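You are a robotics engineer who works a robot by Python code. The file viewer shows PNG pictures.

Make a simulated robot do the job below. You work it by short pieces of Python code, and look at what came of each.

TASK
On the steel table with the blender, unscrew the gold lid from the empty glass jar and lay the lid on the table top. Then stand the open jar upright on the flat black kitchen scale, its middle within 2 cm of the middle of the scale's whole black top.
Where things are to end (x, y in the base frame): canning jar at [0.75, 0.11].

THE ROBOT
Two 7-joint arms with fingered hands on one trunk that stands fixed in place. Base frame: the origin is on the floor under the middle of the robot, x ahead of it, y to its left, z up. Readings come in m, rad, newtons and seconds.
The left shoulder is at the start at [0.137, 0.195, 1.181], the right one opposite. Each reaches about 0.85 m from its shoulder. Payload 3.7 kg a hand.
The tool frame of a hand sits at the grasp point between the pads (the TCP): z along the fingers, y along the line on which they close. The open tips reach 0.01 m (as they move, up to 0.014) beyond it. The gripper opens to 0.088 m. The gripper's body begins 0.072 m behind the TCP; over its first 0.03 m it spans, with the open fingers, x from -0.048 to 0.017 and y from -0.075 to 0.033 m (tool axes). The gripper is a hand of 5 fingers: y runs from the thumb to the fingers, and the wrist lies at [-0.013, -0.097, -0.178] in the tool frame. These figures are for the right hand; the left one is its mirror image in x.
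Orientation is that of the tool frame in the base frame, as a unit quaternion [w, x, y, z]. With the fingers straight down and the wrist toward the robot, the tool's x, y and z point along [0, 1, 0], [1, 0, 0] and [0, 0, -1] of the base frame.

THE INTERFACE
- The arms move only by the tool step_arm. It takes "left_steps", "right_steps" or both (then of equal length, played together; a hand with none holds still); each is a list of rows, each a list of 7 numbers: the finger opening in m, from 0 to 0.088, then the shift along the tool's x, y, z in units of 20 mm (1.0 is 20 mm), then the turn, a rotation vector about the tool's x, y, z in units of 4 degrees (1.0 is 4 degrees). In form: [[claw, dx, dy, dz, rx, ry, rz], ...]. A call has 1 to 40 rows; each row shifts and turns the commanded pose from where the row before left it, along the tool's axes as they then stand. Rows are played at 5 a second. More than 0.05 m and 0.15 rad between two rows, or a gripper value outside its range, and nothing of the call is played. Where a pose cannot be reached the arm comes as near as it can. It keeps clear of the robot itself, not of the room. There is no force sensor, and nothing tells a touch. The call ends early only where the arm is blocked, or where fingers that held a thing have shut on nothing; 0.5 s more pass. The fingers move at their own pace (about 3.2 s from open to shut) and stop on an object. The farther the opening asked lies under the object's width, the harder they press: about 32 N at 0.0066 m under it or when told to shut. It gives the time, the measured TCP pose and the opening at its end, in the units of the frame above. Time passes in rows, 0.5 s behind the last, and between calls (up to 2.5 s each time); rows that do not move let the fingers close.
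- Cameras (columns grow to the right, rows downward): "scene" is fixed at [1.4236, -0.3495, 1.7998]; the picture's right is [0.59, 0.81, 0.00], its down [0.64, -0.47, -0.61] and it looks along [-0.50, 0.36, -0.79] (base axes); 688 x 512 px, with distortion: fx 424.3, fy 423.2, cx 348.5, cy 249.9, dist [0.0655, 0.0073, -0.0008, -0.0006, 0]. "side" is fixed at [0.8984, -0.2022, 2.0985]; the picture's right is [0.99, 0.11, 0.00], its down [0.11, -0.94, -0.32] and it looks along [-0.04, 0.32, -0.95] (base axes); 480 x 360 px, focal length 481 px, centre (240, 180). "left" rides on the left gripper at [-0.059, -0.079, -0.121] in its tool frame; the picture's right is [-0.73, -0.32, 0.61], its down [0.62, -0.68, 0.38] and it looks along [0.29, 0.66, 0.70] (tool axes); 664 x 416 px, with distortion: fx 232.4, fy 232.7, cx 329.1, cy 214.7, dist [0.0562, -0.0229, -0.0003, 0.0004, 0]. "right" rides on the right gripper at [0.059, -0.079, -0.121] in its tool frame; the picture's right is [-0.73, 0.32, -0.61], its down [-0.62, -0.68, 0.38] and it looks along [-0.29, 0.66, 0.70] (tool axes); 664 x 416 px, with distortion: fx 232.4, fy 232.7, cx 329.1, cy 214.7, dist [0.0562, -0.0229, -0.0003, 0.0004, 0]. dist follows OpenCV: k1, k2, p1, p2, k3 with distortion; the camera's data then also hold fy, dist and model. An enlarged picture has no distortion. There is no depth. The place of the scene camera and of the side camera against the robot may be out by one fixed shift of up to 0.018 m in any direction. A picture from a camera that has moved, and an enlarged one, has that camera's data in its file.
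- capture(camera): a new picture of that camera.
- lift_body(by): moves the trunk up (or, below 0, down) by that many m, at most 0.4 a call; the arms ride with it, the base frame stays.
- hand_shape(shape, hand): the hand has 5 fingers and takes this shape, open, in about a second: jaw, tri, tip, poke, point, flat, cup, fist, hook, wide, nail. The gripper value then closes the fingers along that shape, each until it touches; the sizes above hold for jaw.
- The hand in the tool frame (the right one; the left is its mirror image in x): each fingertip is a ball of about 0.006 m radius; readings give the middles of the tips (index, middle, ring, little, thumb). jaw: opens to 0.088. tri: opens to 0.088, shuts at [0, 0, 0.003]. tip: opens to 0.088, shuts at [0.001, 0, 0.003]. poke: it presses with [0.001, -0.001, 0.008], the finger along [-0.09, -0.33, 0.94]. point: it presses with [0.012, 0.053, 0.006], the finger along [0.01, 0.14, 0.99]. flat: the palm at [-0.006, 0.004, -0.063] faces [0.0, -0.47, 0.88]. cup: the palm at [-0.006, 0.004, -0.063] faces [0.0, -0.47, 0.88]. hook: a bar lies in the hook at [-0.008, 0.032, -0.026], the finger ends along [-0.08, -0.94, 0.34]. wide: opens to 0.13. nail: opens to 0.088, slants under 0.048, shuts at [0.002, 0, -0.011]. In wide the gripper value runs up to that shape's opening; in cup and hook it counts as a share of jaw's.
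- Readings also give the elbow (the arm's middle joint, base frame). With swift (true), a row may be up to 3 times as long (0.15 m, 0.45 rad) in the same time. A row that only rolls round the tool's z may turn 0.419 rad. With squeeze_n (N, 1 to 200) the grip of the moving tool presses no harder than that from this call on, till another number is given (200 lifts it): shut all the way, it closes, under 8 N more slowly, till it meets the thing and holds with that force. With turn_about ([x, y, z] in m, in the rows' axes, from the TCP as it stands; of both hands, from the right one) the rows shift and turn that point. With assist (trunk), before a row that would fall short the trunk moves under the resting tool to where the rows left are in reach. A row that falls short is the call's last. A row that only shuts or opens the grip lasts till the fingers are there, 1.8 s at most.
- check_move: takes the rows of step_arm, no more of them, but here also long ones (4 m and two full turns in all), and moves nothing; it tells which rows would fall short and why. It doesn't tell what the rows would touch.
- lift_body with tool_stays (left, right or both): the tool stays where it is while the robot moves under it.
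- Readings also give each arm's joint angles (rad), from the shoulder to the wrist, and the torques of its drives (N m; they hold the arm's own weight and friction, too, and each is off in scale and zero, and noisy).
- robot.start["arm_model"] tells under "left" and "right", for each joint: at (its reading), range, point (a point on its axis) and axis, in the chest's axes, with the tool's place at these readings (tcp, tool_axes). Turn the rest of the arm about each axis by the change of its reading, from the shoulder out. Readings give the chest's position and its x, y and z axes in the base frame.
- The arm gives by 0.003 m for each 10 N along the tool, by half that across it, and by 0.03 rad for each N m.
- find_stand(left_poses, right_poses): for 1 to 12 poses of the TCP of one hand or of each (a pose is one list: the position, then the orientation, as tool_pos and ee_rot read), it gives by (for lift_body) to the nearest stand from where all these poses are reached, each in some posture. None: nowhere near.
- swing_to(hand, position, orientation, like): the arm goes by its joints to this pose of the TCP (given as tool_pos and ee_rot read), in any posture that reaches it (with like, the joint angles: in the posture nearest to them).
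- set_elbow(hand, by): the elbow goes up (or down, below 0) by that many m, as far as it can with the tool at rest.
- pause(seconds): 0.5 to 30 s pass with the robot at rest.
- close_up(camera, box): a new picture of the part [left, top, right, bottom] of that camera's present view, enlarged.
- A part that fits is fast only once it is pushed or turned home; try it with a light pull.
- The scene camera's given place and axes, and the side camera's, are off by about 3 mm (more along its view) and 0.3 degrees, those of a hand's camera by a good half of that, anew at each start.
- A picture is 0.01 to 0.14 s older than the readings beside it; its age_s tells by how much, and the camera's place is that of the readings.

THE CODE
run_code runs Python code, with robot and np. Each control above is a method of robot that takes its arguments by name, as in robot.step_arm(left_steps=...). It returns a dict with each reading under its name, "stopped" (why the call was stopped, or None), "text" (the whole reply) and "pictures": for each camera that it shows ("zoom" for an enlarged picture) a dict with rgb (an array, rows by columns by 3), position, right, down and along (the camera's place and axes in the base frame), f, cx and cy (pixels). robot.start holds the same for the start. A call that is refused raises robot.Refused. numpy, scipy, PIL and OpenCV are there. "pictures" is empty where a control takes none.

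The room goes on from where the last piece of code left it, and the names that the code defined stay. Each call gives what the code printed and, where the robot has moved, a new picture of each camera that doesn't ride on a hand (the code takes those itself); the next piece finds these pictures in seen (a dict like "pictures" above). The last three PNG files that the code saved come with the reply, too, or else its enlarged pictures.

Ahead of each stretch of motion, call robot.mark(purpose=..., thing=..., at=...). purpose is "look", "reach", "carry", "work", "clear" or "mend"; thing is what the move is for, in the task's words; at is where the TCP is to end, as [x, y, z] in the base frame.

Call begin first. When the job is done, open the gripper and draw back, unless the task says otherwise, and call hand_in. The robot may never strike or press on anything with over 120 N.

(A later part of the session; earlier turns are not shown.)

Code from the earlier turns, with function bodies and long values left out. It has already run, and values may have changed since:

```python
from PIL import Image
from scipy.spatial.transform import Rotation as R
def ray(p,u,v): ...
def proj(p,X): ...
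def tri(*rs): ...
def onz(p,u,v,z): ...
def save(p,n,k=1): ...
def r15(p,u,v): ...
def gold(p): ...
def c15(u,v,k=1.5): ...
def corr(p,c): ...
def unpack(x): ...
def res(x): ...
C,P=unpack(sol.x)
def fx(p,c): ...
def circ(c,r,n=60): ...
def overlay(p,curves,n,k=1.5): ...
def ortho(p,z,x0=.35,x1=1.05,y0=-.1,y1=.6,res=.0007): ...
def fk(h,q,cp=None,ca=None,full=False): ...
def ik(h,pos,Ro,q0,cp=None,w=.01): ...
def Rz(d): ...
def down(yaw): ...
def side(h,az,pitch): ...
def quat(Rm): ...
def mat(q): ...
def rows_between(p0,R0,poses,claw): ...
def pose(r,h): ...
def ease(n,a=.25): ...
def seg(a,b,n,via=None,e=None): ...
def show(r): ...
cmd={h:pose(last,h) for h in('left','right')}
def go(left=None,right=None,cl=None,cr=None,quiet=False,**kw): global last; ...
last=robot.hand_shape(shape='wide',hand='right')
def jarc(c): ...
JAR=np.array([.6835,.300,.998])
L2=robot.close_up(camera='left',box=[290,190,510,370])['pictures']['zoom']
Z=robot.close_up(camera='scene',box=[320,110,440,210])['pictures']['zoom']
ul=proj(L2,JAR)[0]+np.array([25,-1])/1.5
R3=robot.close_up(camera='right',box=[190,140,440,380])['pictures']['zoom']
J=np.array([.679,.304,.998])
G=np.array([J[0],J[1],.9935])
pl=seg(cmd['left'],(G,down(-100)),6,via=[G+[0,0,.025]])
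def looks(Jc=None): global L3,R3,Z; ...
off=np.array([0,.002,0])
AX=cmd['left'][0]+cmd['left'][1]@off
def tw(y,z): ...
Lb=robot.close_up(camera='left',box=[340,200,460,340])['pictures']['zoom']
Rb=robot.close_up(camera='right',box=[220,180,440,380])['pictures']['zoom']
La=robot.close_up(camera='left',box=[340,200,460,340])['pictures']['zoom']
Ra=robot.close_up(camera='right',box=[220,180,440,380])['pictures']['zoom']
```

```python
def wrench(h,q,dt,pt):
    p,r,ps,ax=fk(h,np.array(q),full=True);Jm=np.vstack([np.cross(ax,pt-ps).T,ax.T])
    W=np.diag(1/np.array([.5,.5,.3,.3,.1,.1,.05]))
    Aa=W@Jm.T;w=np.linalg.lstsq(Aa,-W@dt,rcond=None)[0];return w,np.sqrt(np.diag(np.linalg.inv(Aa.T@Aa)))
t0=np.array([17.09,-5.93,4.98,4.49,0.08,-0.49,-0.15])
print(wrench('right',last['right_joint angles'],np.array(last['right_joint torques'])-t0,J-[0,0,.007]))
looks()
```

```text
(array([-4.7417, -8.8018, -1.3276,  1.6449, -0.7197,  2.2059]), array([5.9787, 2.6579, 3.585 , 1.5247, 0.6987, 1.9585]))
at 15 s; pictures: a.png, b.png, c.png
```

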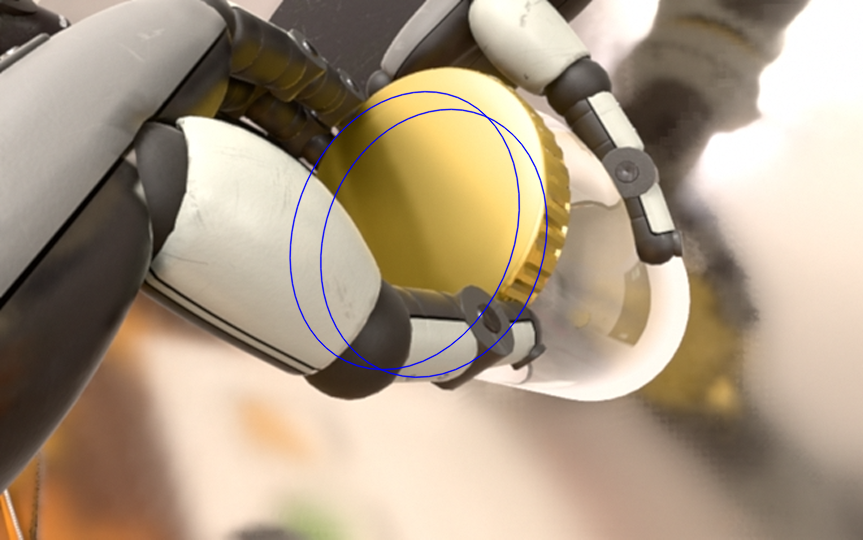

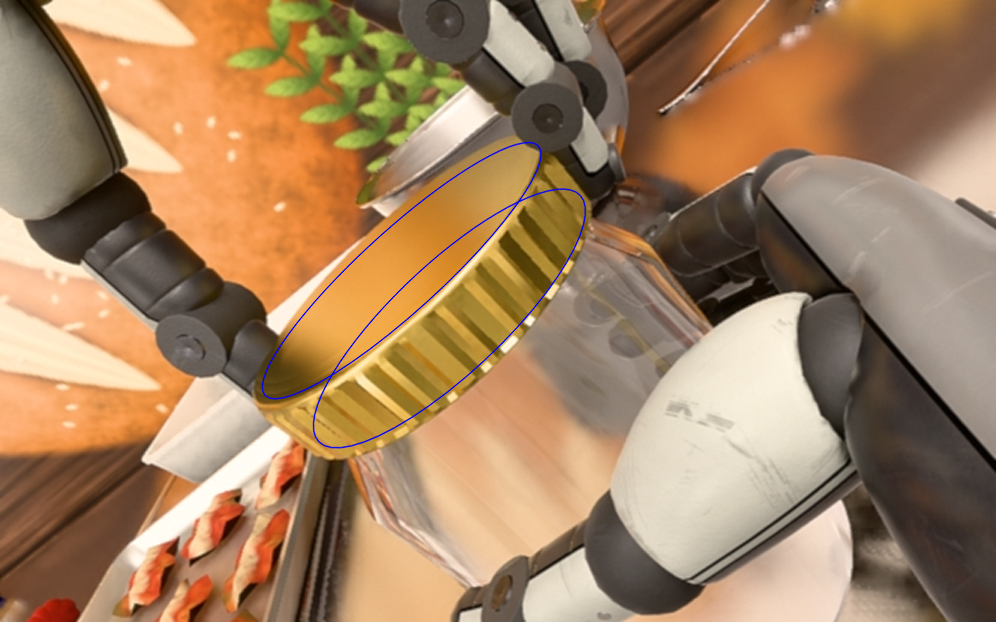

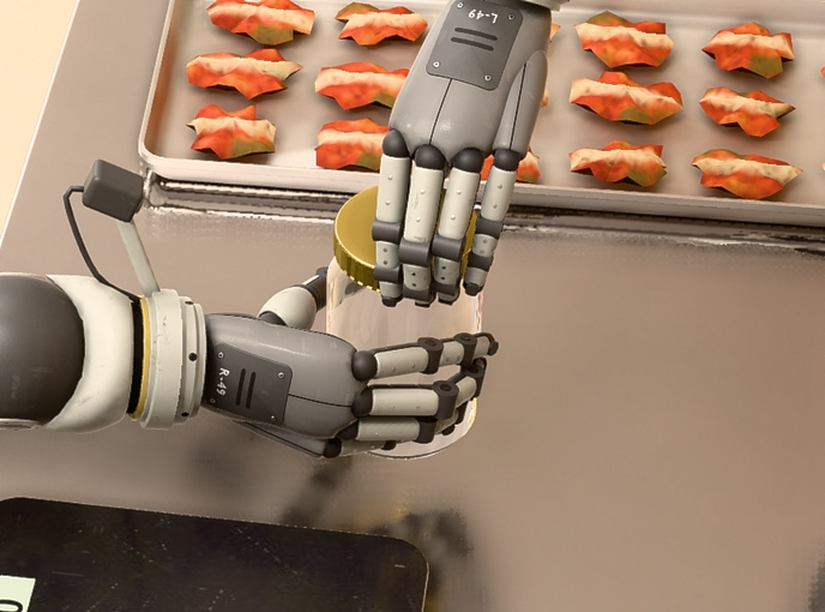

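```python
def tw(y,z,o): return (np.array([AX[0],AX[1],z])-down(y)@np.array(o),down(y))
e=ease(22,.15)
pl=[tw(-60+160*t,.9939+.0014*t,[-.004*min(1,(i+1)/4),.002,0]) for i,t in enumerate(e)]
print(np.diff(np.r_[0,e]).max()*160)
r=robot.check_move(left_steps=rows_between(*cmd['left'],pl,0.0));print(r['text'])
if r['text'].startswith('every'):
    go(left=pl,cl=0.0,squeeze_n=16)
    looks()
```

```text
8.543689320388363
every row is in reach
left fingertips at the last pose, as now bent (base frame): [[0.669, 0.341, 0.993], [0.657, 0.332, 0.993], [0.647, 0.328, 0.996], [0.634, 0.327, 1.006], [0.693, 0.269, 0.994]]
stopped: None t 20.1
left [0.6745 0.3005 0.9965] err [-0.0006  0.0011  0.0012] [-0.01  0.11 -0.02] w 0.0592 
  q [-0.988, 2.56, 1.052, 1.325, 1.463, -1.773, 2.398] 
  tq [16.54, 2.1, 5.45, -3.17, -0.64, 0.14, 0.22] elb [0.4214, 0.3566, 1.2489] 
  tips [[-0.0048, 0.0392, 0.003], [0.0094, 0.038, 0.0025], [0.0229, 0.0327, 0.0001], [0.0358, 0.0339, -0.0104], [0.0001, -0.0361, 0.002]]
right [0.6808 0.3056 0.9424] err [-0.0019 -0.0012 -0.0001] [0.02 0.08 0.37] w 0.0724 
  q [1.323, -0.134, -1.321, 0.888, -1.466, 0.08, -2.428] 
  tq [16.41, -5.91, 5.07, 3.2, -0.06, -0.22, -0.14] elb [0.4216, -0.1227, 1.0167] 
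  tips [[0.0051, 0.0421, 0.0052], [-0.0091, 0.0375, 0.0036], [-0.0229, 0.0374, 0.0008], [-0.0362, 0.0387, -0.0109], [-0.0006, -0.0438, 0.0028]]
chest [0.1182, -0.0007, 1.1871]
at 20 s; pictures: scene, side, a.png, b.png, c.png
```

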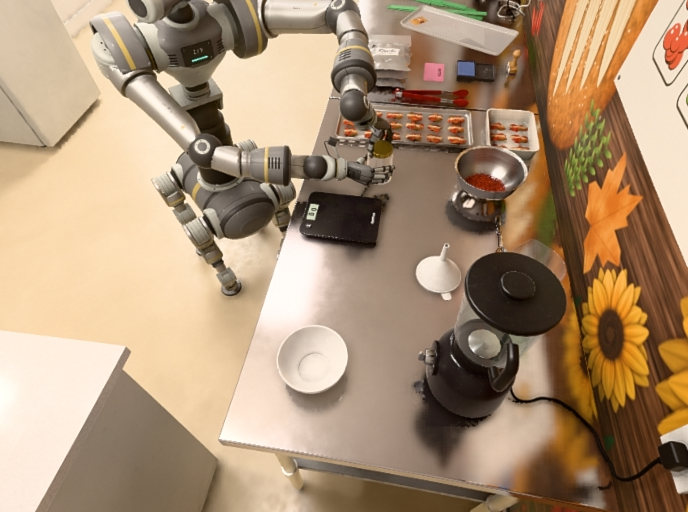

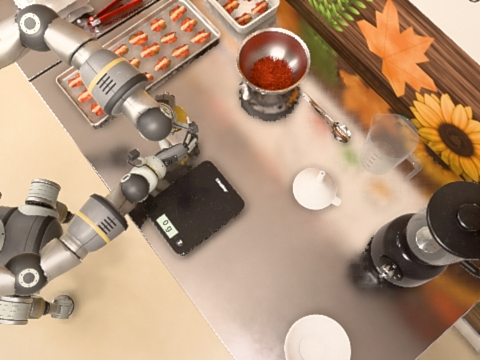

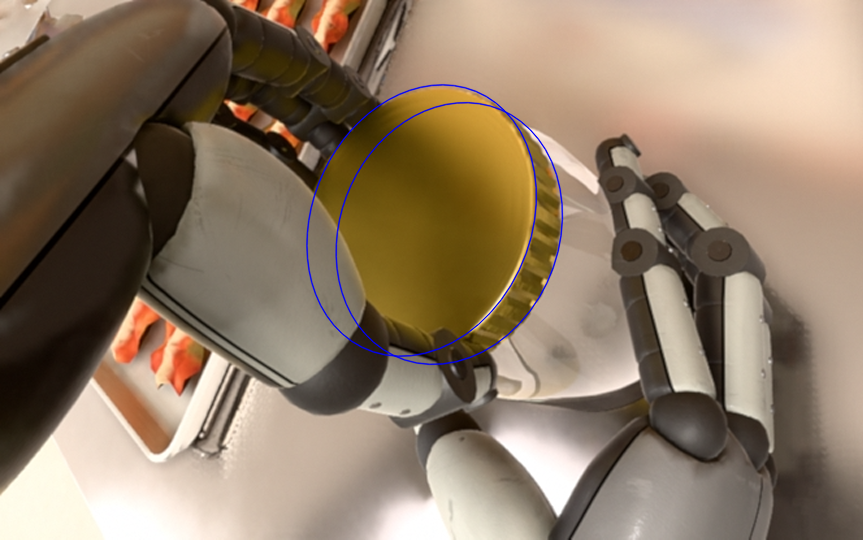

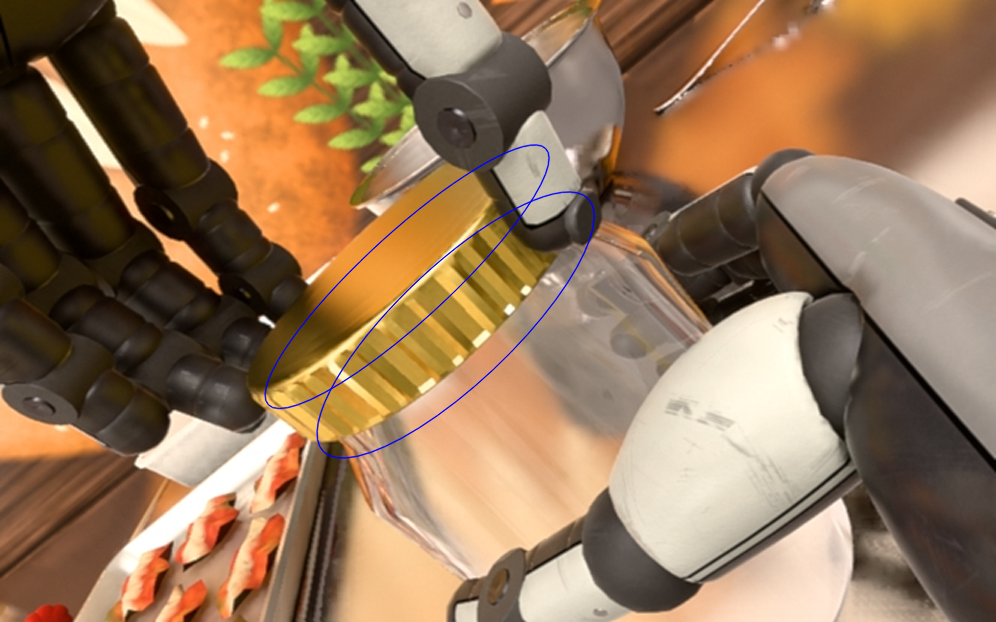

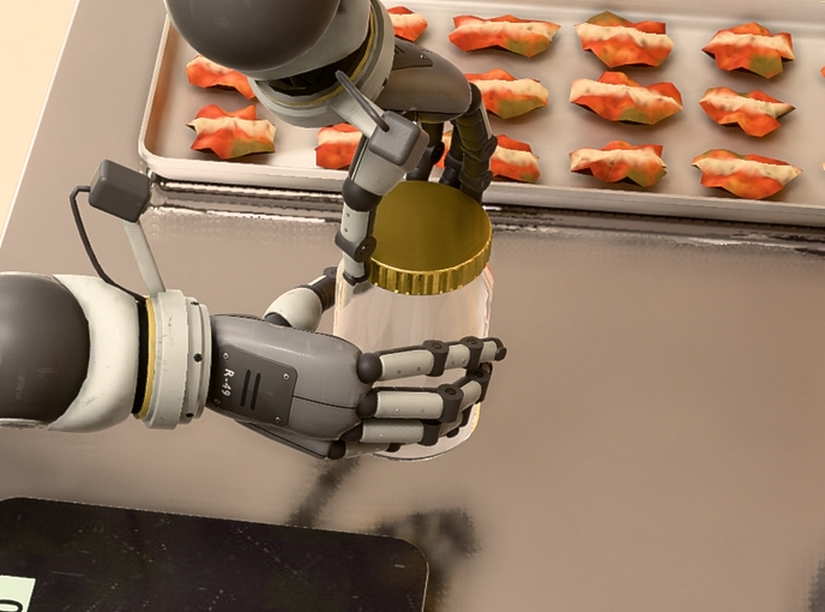

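```python
AX=np.array([.6785,.3035]);o=[0.001,.0015,0]
pT=tw(-100,.9965,o)[0];p0=cmd['left'][0]
pl=[cmd['left'],((p0+pT)/2,down(96)),(pT,down(88))]+[(pT,down(y)) for y in(74,56,38,20,2,-16,-34,-52,-70,-85,-95,-100)]
go(left=pl+[pl[-1]],cl=[.088]*len(pl)+[0.0],squeeze_n=16)
J=np.array([.679,.304,1.0]);looks()
```

```text
stopped: None t 26.5
left [0.6786 0.3065 0.9975] err [0.0008 0.0013 0.001 ] [-0.22  0.13 -0.1 ] w 0.068 
  q [-1.148, 2.396, 1.253, 0.869, 2.44, -1.525, -1.705] 
  tq [16.98, 2.12, 5.89, -1.6, 0.48, 0.19, 0.11] elb [0.4039, 0.4024, 1.2035] 
  tips [[-0.0051, 0.0437, 0.0041], [0.0092, 0.0419, 0.0032], [0.0231, 0.0369, 0.0001], [0.0356, 0.0398, -0.0124], [-0.0011, -0.034, 0.0026]]
right [0.6813 0.3051 0.9422] err [-0.0014 -0.0017 -0.0003] [ 0.03 -0.04  0.27] w 0.0724 
  q [1.333, -0.129, -1.342, 0.894, -1.464, 0.066, -2.405] 
  tq [17.45, -6.9, 5.12, 4.12, 0.01, -0.42, -0.2] elb [0.4181, -0.1226, 1.019] 
  tips [[0.0046, 0.0411, 0.0049], [-0.0091, 0.0375, 0.0036], [-0.0229, 0.0374, 0.0008], [-0.0362, 0.0387, -0.0109], [0.0005, -0.0439, 0.0024]]
chest [0.1188, -0.0007, 1.1866]
at 26 s; pictures: scene, side, a.png, b.png, c.png
```

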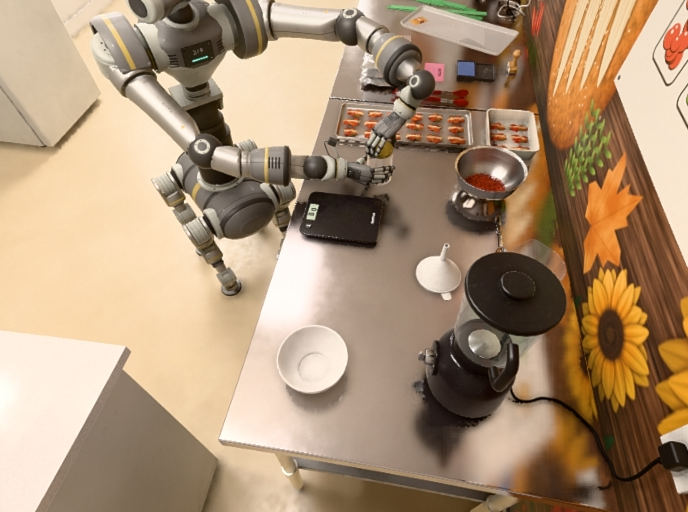

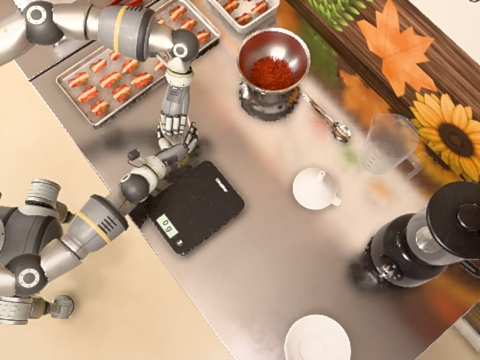

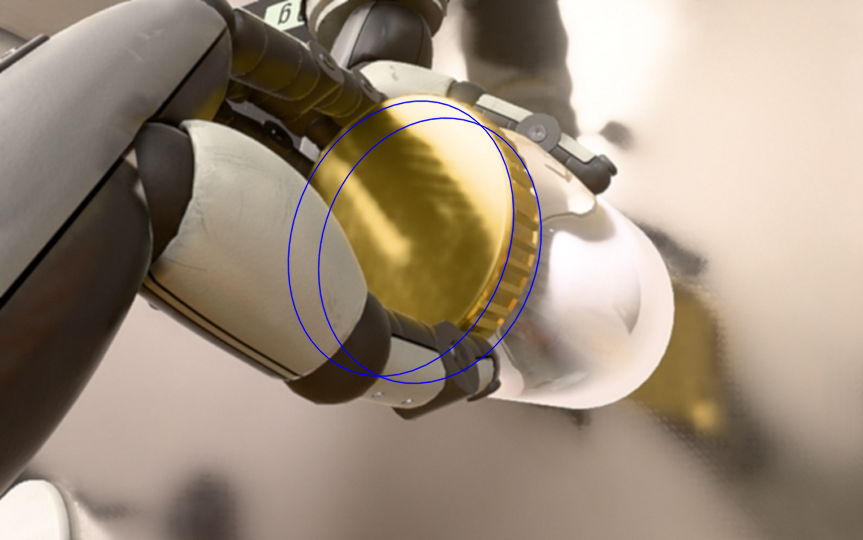

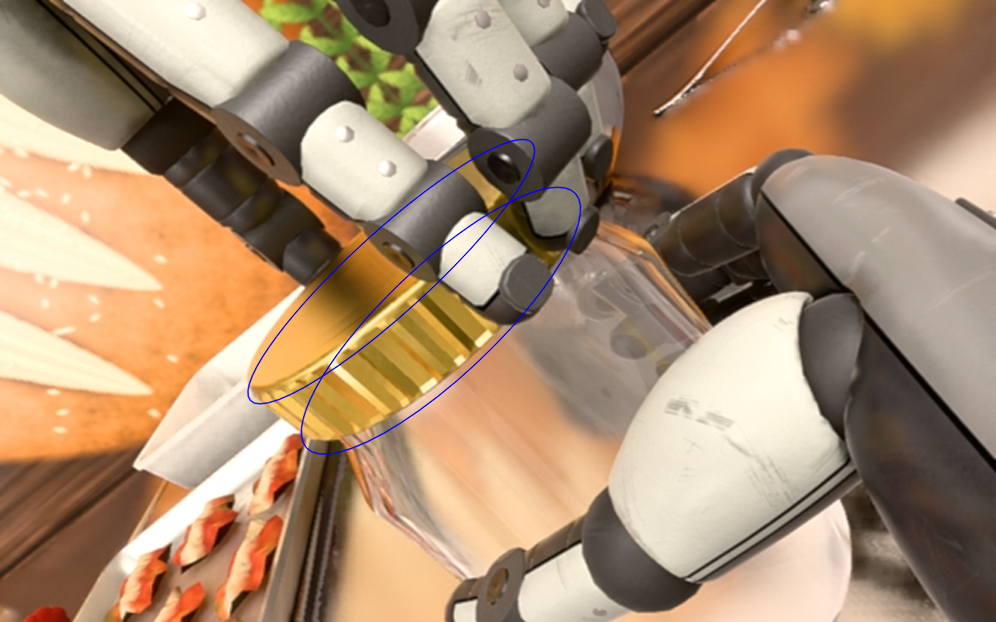

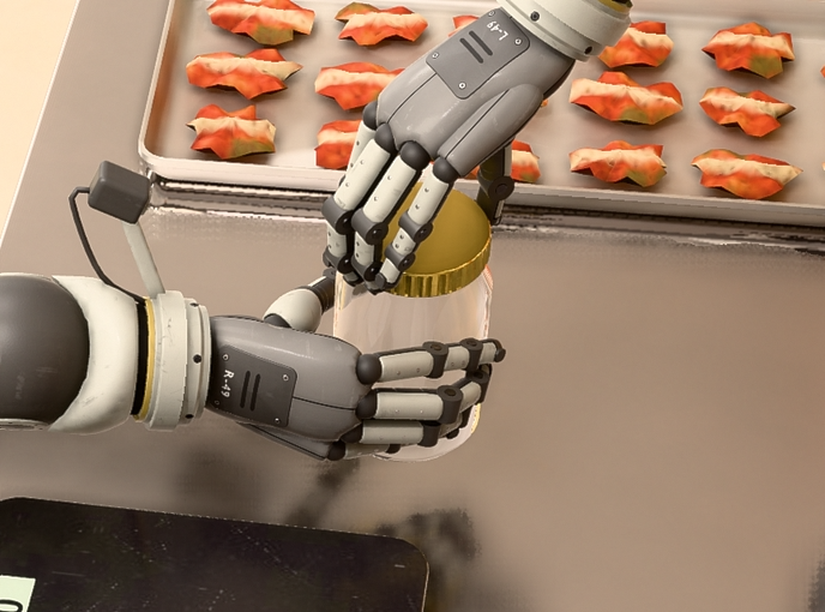

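```python
o=np.array([-.001,.003,0]);AX=(cmd['left'][0]+cmd['left'][1]@o)[:2];print(AX)
e=ease(27,.12);print(np.diff(np.r_[0,e]).max()*195)
pl=[tw(-100+195*t,.9965+.0025*t,o) for t in e]
go(left=pl,cl=0.0,squeeze_n=16)
J=np.array([.679,.304,1.002]);looks()
```

```text
[0.6763 0.3024]
8.200934579439265
stopped: None t 32.3
left [0.6774 0.3007 1.0003] err [0.0019 0.0014 0.0013] [ 0.24 -0.22  0.16] w 0.0655 
  q [-0.937, 2.56, 0.986, 1.365, 1.468, -1.709, 2.347] 
  tq [16.54, 1.26, 5.5, -2.46, -0.22, -1.06, 0.02] elb [0.418, 0.3577, 1.2622] 
  tips [[-0.0051, 0.0437, 0.0041], [0.0081, 0.0414, 0.0035], [0.0231, 0.0369, 0.0001], [0.0356, 0.0398, -0.0124], [-0.0008, -0.0342, 0.0027]]
right [0.6794 0.3072 0.9445] err [-0.0033  0.0004  0.002 ] [-0.06 -0.17  0.16] w 0.072 
  q [1.326, -0.134, -1.33, 0.894, -1.492, 0.07, -2.396] 
  tq [17.42, -2.6, 5.29, 1.65, -0.06, -0.65, 0.02] elb [0.4203, -0.1221, 1.017] 
  tips [[0.0046, 0.0411, 0.0049], [-0.0091, 0.0375, 0.0036], [-0.0229, 0.0374, 0.0008], [-0.0362, 0.0387, -0.0109], [0.0005, -0.0439, 0.0024]]
chest [0.1189, -0.0007, 1.1866]
at 32 s; pictures: scene, side, a.png, b.png, c.png
```

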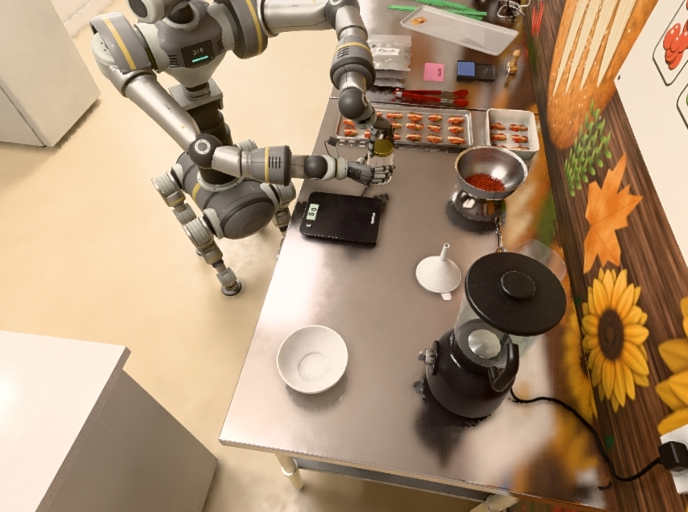

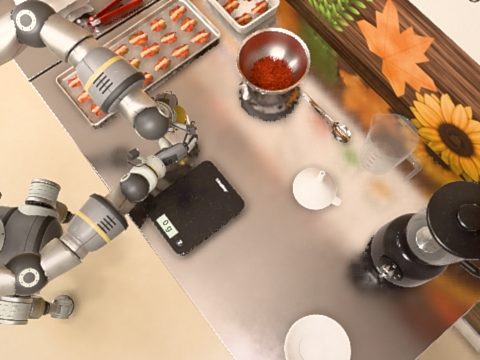

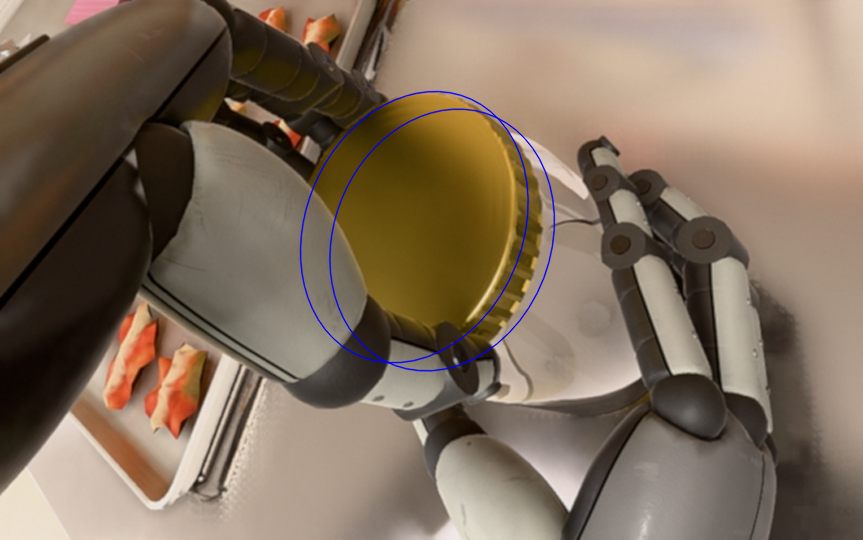

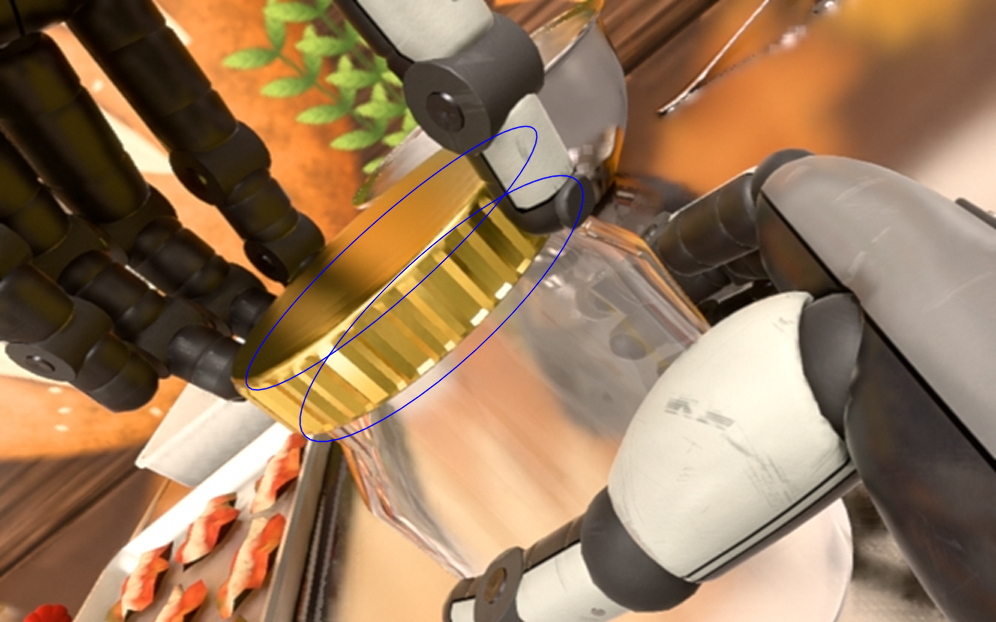

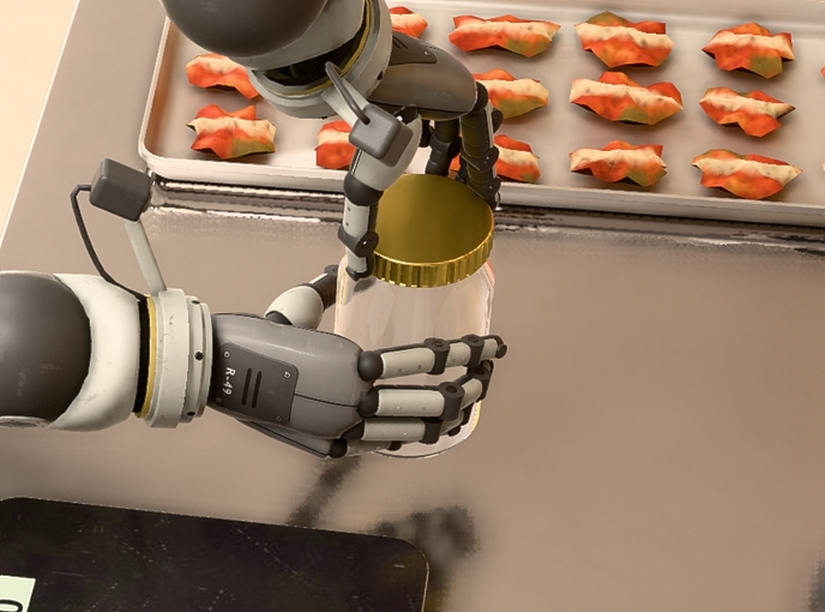

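```python
p,Rm=cmd['left']
go(left=[(p+[0,0,.003],Rm),(p+[0,0,.006],Rm)],cl=0.0,squeeze_n=16)
looks()
```

```text
stopped: None t 33.1
left [0.6767 0.3001 1.0053] err [0.0012 0.0008 0.0003] [ 0.35 -0.21  0.04] w 0.0656 
  q [-0.927, 2.559, 0.986, 1.367, 1.471, -1.714, 2.34] 
  tq [17.44, 1.63, 5.71, -2.46, -0.29, -0.67, 0.04] elb [0.4166, 0.3558, 1.2635] 
  tips [[-0.0051, 0.0437, 0.0041], [0.0081, 0.0414, 0.0035], [0.0231, 0.0369, 0.0001], [0.0356, 0.0398, -0.0124], [-0.0008, -0.0342, 0.0027]]
right [0.6797 0.3068 0.9444] err [-0.003   0.      0.0019] [-0.06 -0.17  0.16] w 0.072 
  q [1.326, -0.133, -1.33, 0.894, -1.492, 0.072, -2.396] 
  tq [17.0, -3.66, 5.69, 2.38, -0.01, -0.65, 0.0] elb [0.4203, -0.1221, 1.017] 
  tips [[0.0046, 0.0411, 0.0049], [-0.0091, 0.0375, 0.0036], [-0.0229, 0.0374, 0.0008], [-0.0362, 0.0387, -0.0109], [0.0005, -0.0439, 0.0024]]
chest [0.1188, -0.0007, 1.1866]
at 33 s; pictures: scene, side, a.png, b.png, c.png
```

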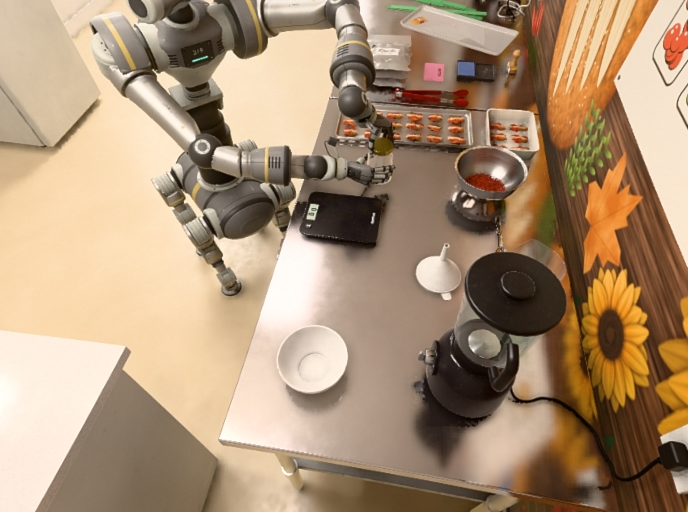

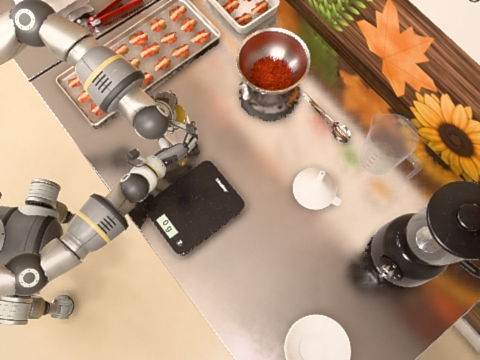

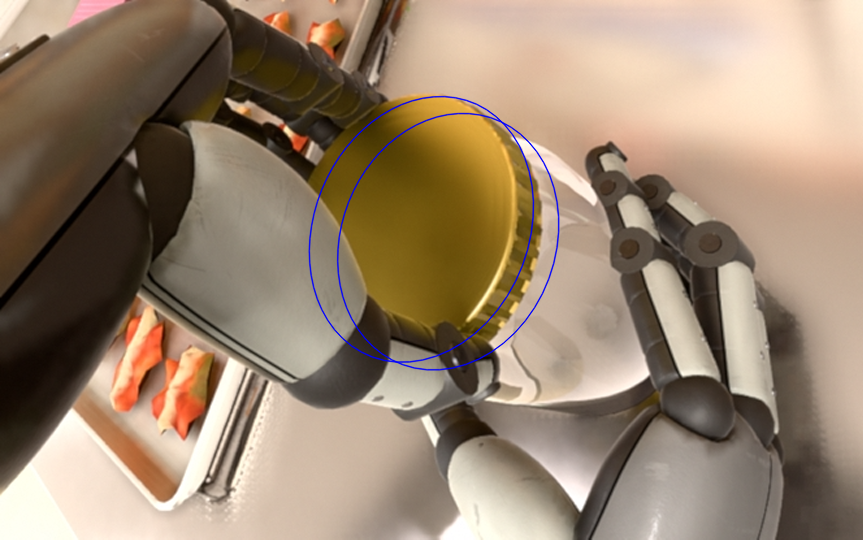

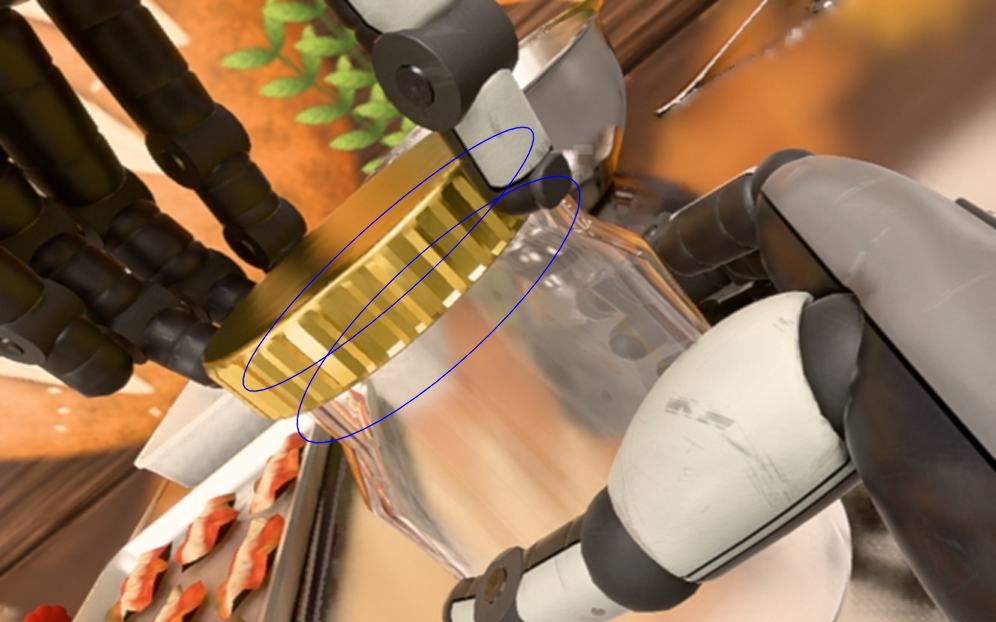

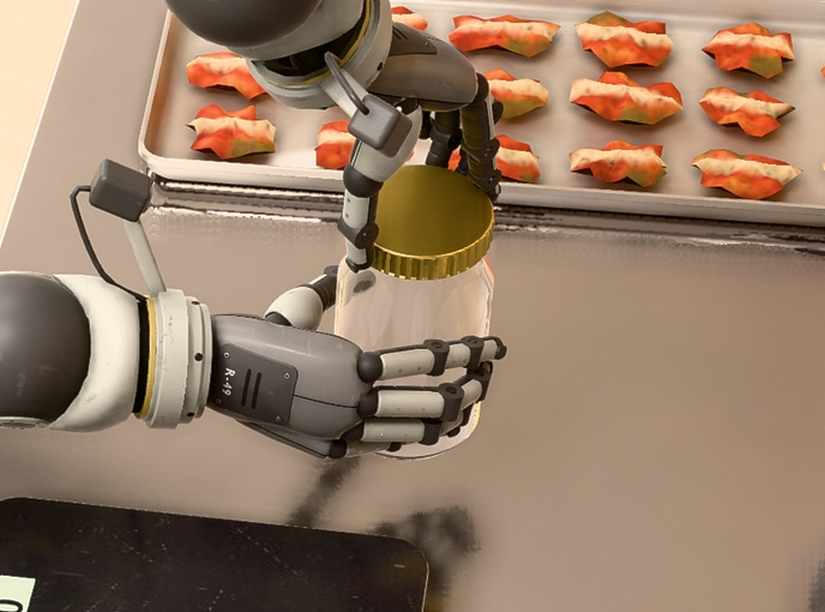

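```python
from scipy.interpolate import PchipInterpolator
def path(wps,n,a=.25):
    P_=np.array([w[0] for w in wps]);d=np.r_[0,np.cumsum(np.linalg.norm(np.diff(P_,axis=0),axis=1))];d/=d[-1]
    R0_=wps[0][1];rv=np.array([R.from_matrix(w[1]@R0_.T).as_rotvec() for w in wps])
    f=PchipInterpolator(d,np.hstack([P_,rv]))
    return [(f(t)[:3],R.from_rotvec(f(t)[3:]).as_matrix()@R0_) for t in ease(n,a)]
def mx(h,ps):
    x=np.array(rows_between(*cmd[h],ps,0));return np.linalg.norm(x[:,1:4],axis=1).max()*.02,np.radians(np.linalg.norm(x[:,4:],axis=1).max()*4)
p,Rm=cmd['left'];LP=np.array([.712,.432,.8905])
pl=path([(p,Rm),(p+[0,0,.022],down(88)),(np.array([.683,.335,1.045]),down(62)),(np.array([.705,.41,1.02]),down(15)),(np.array([LP[0],LP[1],.96]),down(-10)),(LP,down(-10))],28,.25)
print(mx('left',pl))
r=robot.check_move(left_steps=rows_between(*cmd['left'],pl,0.0));print(r['text'])
if r['text'].startswith('every') and mx('left',pl)[1]<.15:
    robot.mark(purpose='carry',thing='gold lid',at=[float(v) for v in LP])
    go(left=pl,cl=0.0,squeeze_n=16)
    Z=robot.close_up(camera='scene',box=[360,105,480,205])['pictures']['zoom'];save(Z,'c.png',1.4)
    save(robot.close_up(camera='right',box=[200,170,460,390])['pictures']['zoom'],'b.png',1.5)
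    save(robot.capture(camera='left')['pictures']['left'],'a.png',1.5)
```

```text
(np.float64(0.015455334068316551), np.float64(0.1588870602617698))
every row is in reach
left fingertips at the last pose, as now bent (base frame): [[0.755, 0.421, 0.887], [0.754, 0.434, 0.887], [0.753, 0.449, 0.891], [0.758, 0.462, 0.903], [0.678, 0.438, 0.888]]
at 33 s; pictures: scene, side
```

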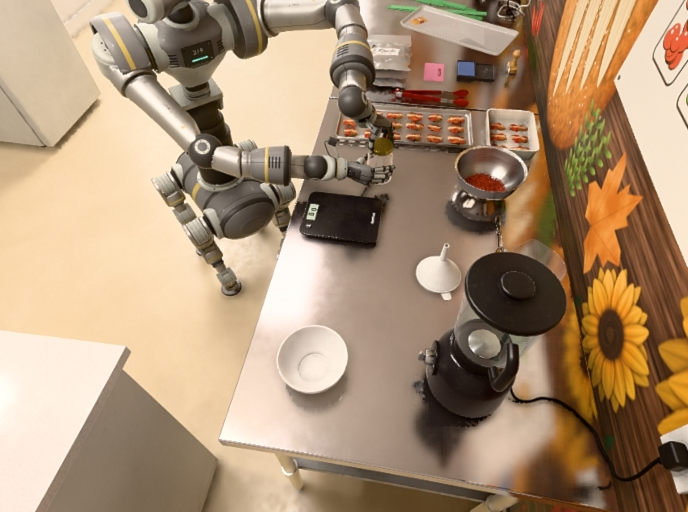

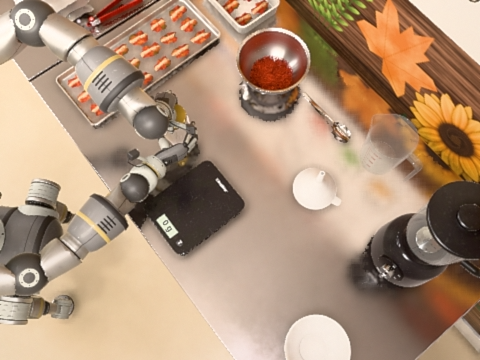

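```python
pl=path([(p,Rm),(p+[0,0,.022],down(85)),(np.array([.683,.335,1.045]),down(64)),(np.array([.705,.41,1.02]),down(21)),(np.array([LP[0],LP[1],.96]),down(-7)),(LP,down(-10))],28,.25)
print(mx('left',pl))
r=robot.check_move(left_steps=rows_between(*cmd['left'],pl,0.0));print(r['text'])
if r['text'].startswith('every') and mx('left',pl)[1]<.15:
    robot.mark(purpose='carry',thing='gold lid',at=[float(v) for v in LP])
    go(left=pl,cl=0.0,squeeze_n=16)
    Z=robot.close_up(camera='scene',box=[360,105,480,205])['pictures']['zoom'];save(Z,'c.png',1.4)
    save(robot.close_up(camera='right',box=[200,170,460,390])['pictures']['zoom'],'b.png',1.5)
    save(robot.capture(camera='left')['pictures']['left'],'a.png',1.5)
```

```text
(np.float64(0.015455334068316551), np.float64(0.12583227039427114))
every row is in reach
left fingertips at the last pose, as now bent (base frame): [[0.755, 0.421, 0.887], [0.754, 0.434, 0.887], [0.753, 0.449, 0.891], [0.758, 0.462, 0.903], [0.678, 0.438, 0.888]]
stopped: None t 39.1
left [0.7123 0.4322 0.8913] err [0.0003 0.0002 0.0008] [-0.09 -0.07 -0.23] w 0.0662 
  q [-1.037, 2.178, 0.756, 1.201, 2.117, -0.419, -0.22] 
  tq [13.75, 3.94, 6.48, -3.08, 0.17, 0.52, 0.1] elb [0.345, 0.4577, 1.21] 
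  tips [[-0.0051, 0.0437, 0.0041], [0.0093, 0.0414, 0.0036], [0.0231, 0.0369, 0.0001], [0.0356, 0.0398, -0.0124], [-0.001, -0.0339, 0.0028]]
right [0.6819 0.3048 0.9435] err [-0.0008 -0.002   0.001 ] [-0.01 -0.12  0.1 ] w 0.0724 
  q [1.319, -0.134, -1.314, 0.89, -1.485, 0.08, -2.416] 
  tq [16.6, -6.18, 4.88, 3.42, 0.05, -0.36, -0.06] elb [0.4209, -0.1226, 1.0164] 
  tips [[0.0038, 0.0423, 0.0052], [-0.0091, 0.0375, 0.0036], [-0.0229, 0.0374, 0.0008], [-0.0362, 0.0387, -0.0109], [0.0005, -0.0439, 0.0024]]
chest [0.1185, -0.0009, 1.187]
at 39 s; pictures: scene, side, c.png, b.png, a.png
```

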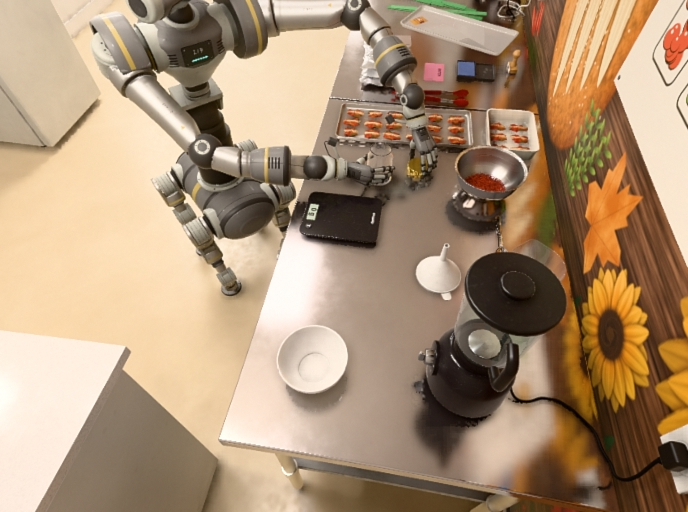

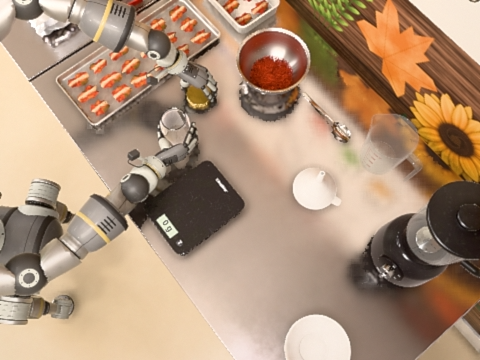

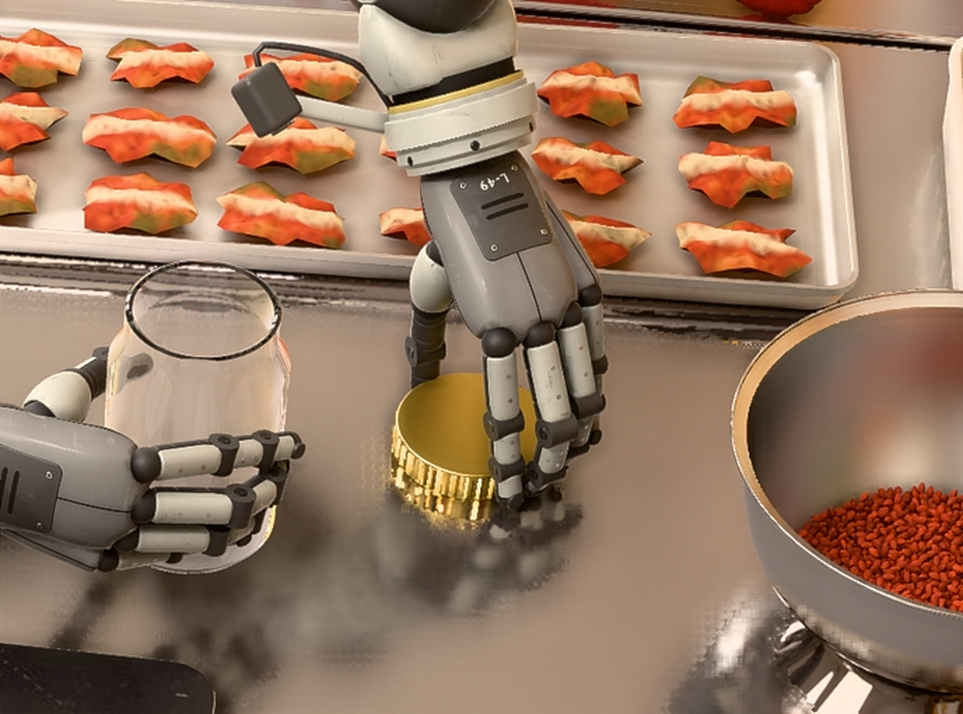

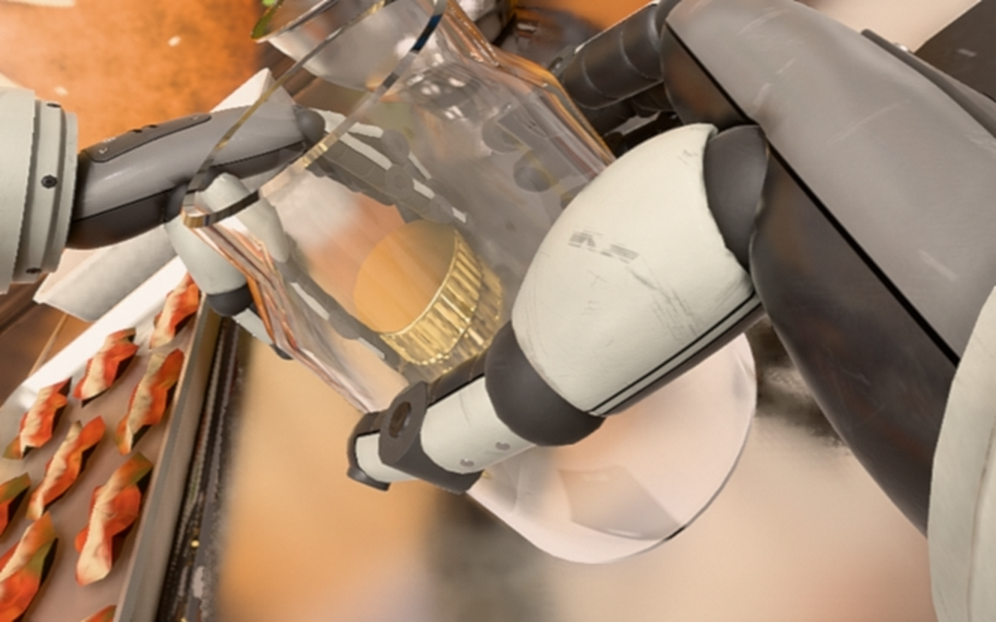

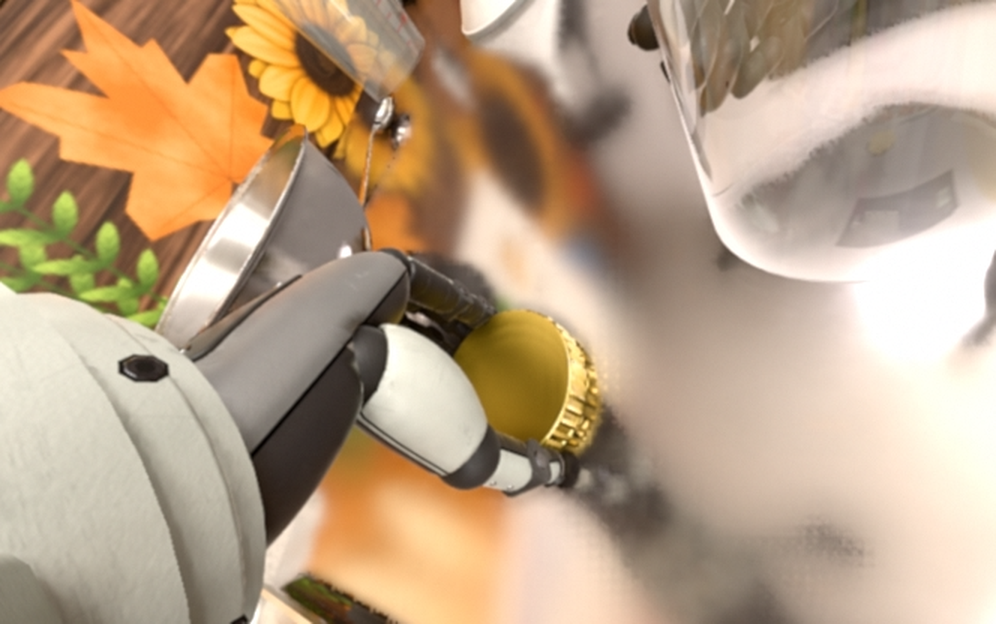

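```python
dS=JAR-P['lid']
rim=onz(fx(Z,'scene'),*c15(204,310,1.4),.9955)+dS;print('rim',rim)
p,Rm=cmd['left'];LB=np.array([.57,.44,1.09])
robot.mark(purpose='clear',thing='gold lid',at=[float(v) for v in LB])
pl=[(p,Rm)]+seg((p,Rm),(LB,Rm),11,via=[p+[0,0,.1],p+[-.02,.005,.19]])
go(left=pl,cl=.088)
pr_,Rr=pose(last,'right');jo=Rr.T@(np.array([rim[0],rim[1],pr_[2]])-pr_);print('jar in hand',jo)
SC=np.array([.7485,.1085]);R2_=side('right',78,12)
T=np.array([SC[0],SC[1],cmd['right'][0][2]+.018])-R2_@jo;print(T)
p,Rm=cmd['right']
pr=path([(p,Rm),(p+[0,0,.025],Rm),(p+[.01,-.03,.05],side('right',94,12)),(T+[-.01,.03,.03],side('right',81,12)),(T+[0,0,.015],R2_),(T+[0,0,.002],R2_)],22,.3)
print(mx('right',pr))
print(robot.check_move(right_steps=rows_between(*cmd['right'],pr+[(T,R2_),(T-R2_[:,2]*.09+[0,0,.015],R2_),(T-R2_[:,2]*.16+[0,0,.06],R2_)],0.0))['text'])
Z=robot.close_up(camera='scene',box=[290,130,450,255])['pictures']['zoom'];save(Z,'c.png',1.4)
```

```text
rim [0.6787 0.3026 0.9961]
stopped: None t 43.3
left [0.57   0.4398 1.0909] err [ 0.     -0.0002  0.0009] [-0.1  -0.24 -0.14] w 0.0867 
  q [-0.024, 1.669, 0.501, 1.801, 1.634, -1.077, 0.115] 
  tq [6.38, 15.05, 8.29, -1.32, 0.07, 0.63, 0.09] elb [0.1774, 0.5253, 1.2174] 
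  tips [[-0.0053, 0.0493, 0.0019], [0.0091, 0.0495, 0.0041], [0.023, 0.0494, 0.0003], [0.0362, 0.0482, -0.0169], [0.0, -0.0499, 0.0005]]
right [0.6817 0.3049 0.9433] err [-0.001  -0.0019  0.0008] [-0.01 -0.12  0.1 ] w 0.0722 
  q [1.311, -0.138, -1.299, 0.887, -1.478, 0.087, -2.44] 
  tq [18.18, -6.63, 5.49, 3.5, 0.02, -0.46, -0.08] elb [0.4154, -0.1208, 1.0176] 
  tips [[0.005, 0.0411, 0.005], [-0.0091, 0.0375, 0.0036], [-0.0229, 0.0374, 0.0008], [-0.0362, 0.0387, -0.0109], [0.0005, -0.0439, 0.0024]]
chest [0.1181, -0.0007, 1.1874]
jar in hand [-0.0004 -0.0033 -0.0019]
[0.7521 0.1097 0.9605]
(np.float64(0.018215273042593013), np.float64(0.027471032893815535))
every row is in reach
right fingertips at the last pose, as now bent (base frame): [[0.76, -0.047, 1.058], [0.756, -0.05, 1.044], [0.754, -0.056, 1.031], [0.752, -0.07, 1.021], [0.676, -0.033, 1.054]]
at 43 s; pictures: scene, side, c.png
```

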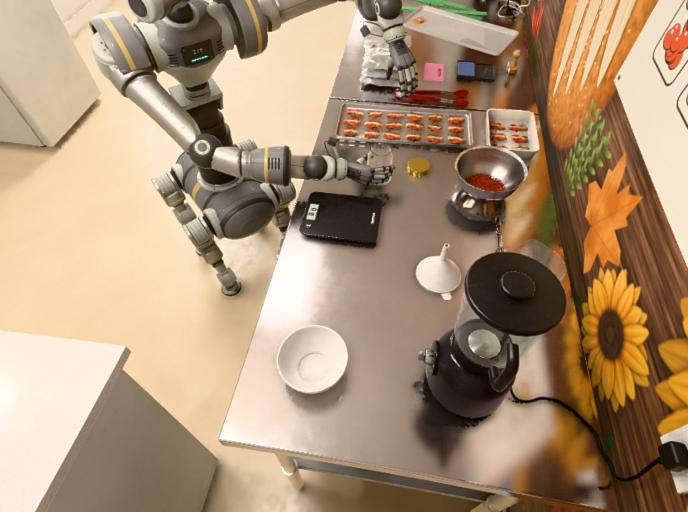

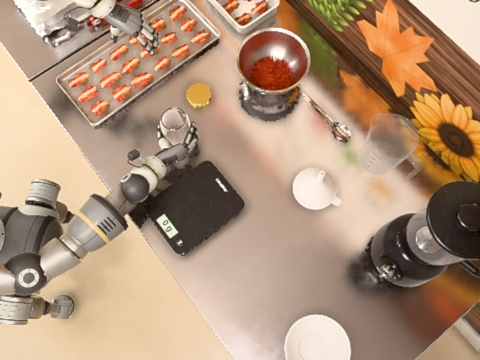

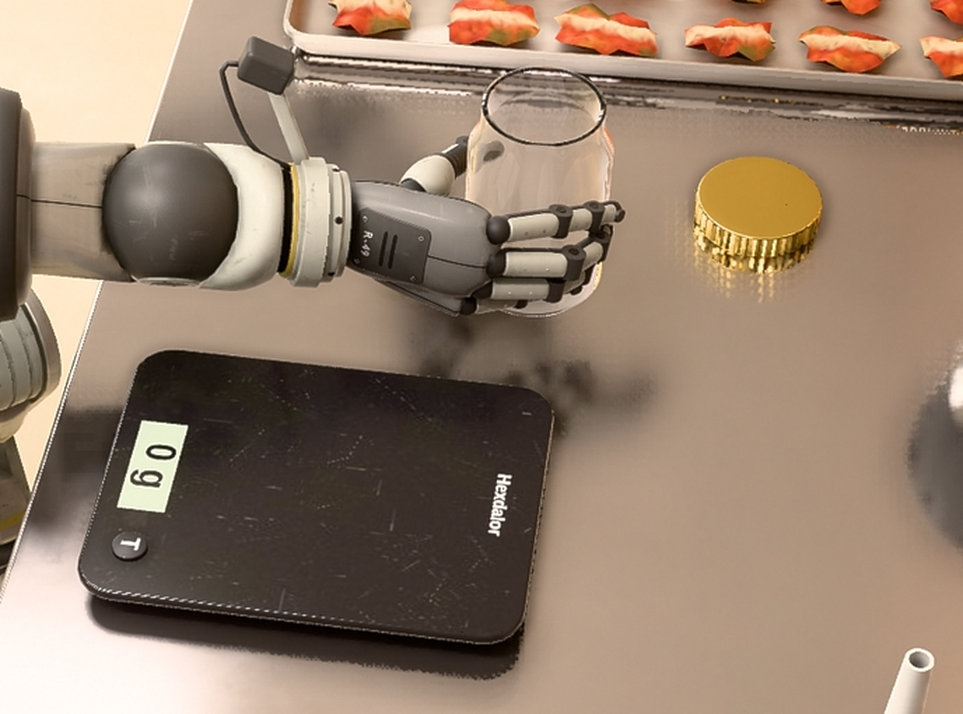

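```python
pr=path([(p,Rm),(p+[0,0,.025],Rm),(p+[.01,-.03,.05],side('right',94,12)),(T+[-.01,.03,.03],side('right',81,12)),(T+[0,0,.015],R2_),(T,R2_)],23,.33)
robot.mark(purpose='carry',thing='glass jar',at=[float(v) for v in T])
go(right=pr,cr=0.0)
Z=robot.close_up(camera='scene',box=[280,155,410,255])['pictures']['zoom'];save(Z,'c.png',1.4)
Z2=robot.close_up(camera='side',box=[125,150,265,270])['pictures']['zoom'];save(Z2,'b.png',2)
L4=robot.capture(camera='left')['pictures']['left'];R4=robot.capture(camera='right')['pictures']['right'];save(R4,'a.png',1.5)
print(proj(L4,[.748,.108,.9]))
```

```text
stopped: None t 48.3
left [0.5703 0.4398 1.0906] err [ 0.0003 -0.0002  0.0006] [-0.09 -0.07 -0.23] w 0.0867 
  q [-0.024, 1.67, 0.503, 1.799, 1.637, -1.077, 0.113] 
  tq [6.38, 14.82, 8.0, -1.21, 0.01, 0.73, 0.13] elb [0.1774, 0.5253, 1.2174] 
  tips [[-0.0053, 0.0493, 0.0019], [0.0091, 0.0495, 0.0041], [0.023, 0.0494, 0.0003], [0.0362, 0.0482, -0.0169], [0.0, -0.0499, 0.0005]]
right [0.7521 0.1103 0.9617] err [-0.      0.0006  0.0012] [ 0.32 -0.14  0.  ] w 0.0715 
  q [1.747, 0.293, -2.007, 1.321, -0.71, -0.461, -2.445] 
  tq [19.15, -0.85, 7.42, -0.64, -0.37, -0.58, -0.01] elb [0.4573, -0.2665, 1.1306] 
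  tips [[0.0033, 0.0391, 0.0055], [-0.0103, 0.038, 0.0038], [-0.0247, 0.0366, 0.001], [-0.0362, 0.0387, -0.0109], [0.0002, -0.0434, 0.0021]]
chest [0.1185, -0.0007, 1.187]
[[507.0954  50.1561]]
at 48 s; pictures: scene, side, c.png, b.png, a.png
```

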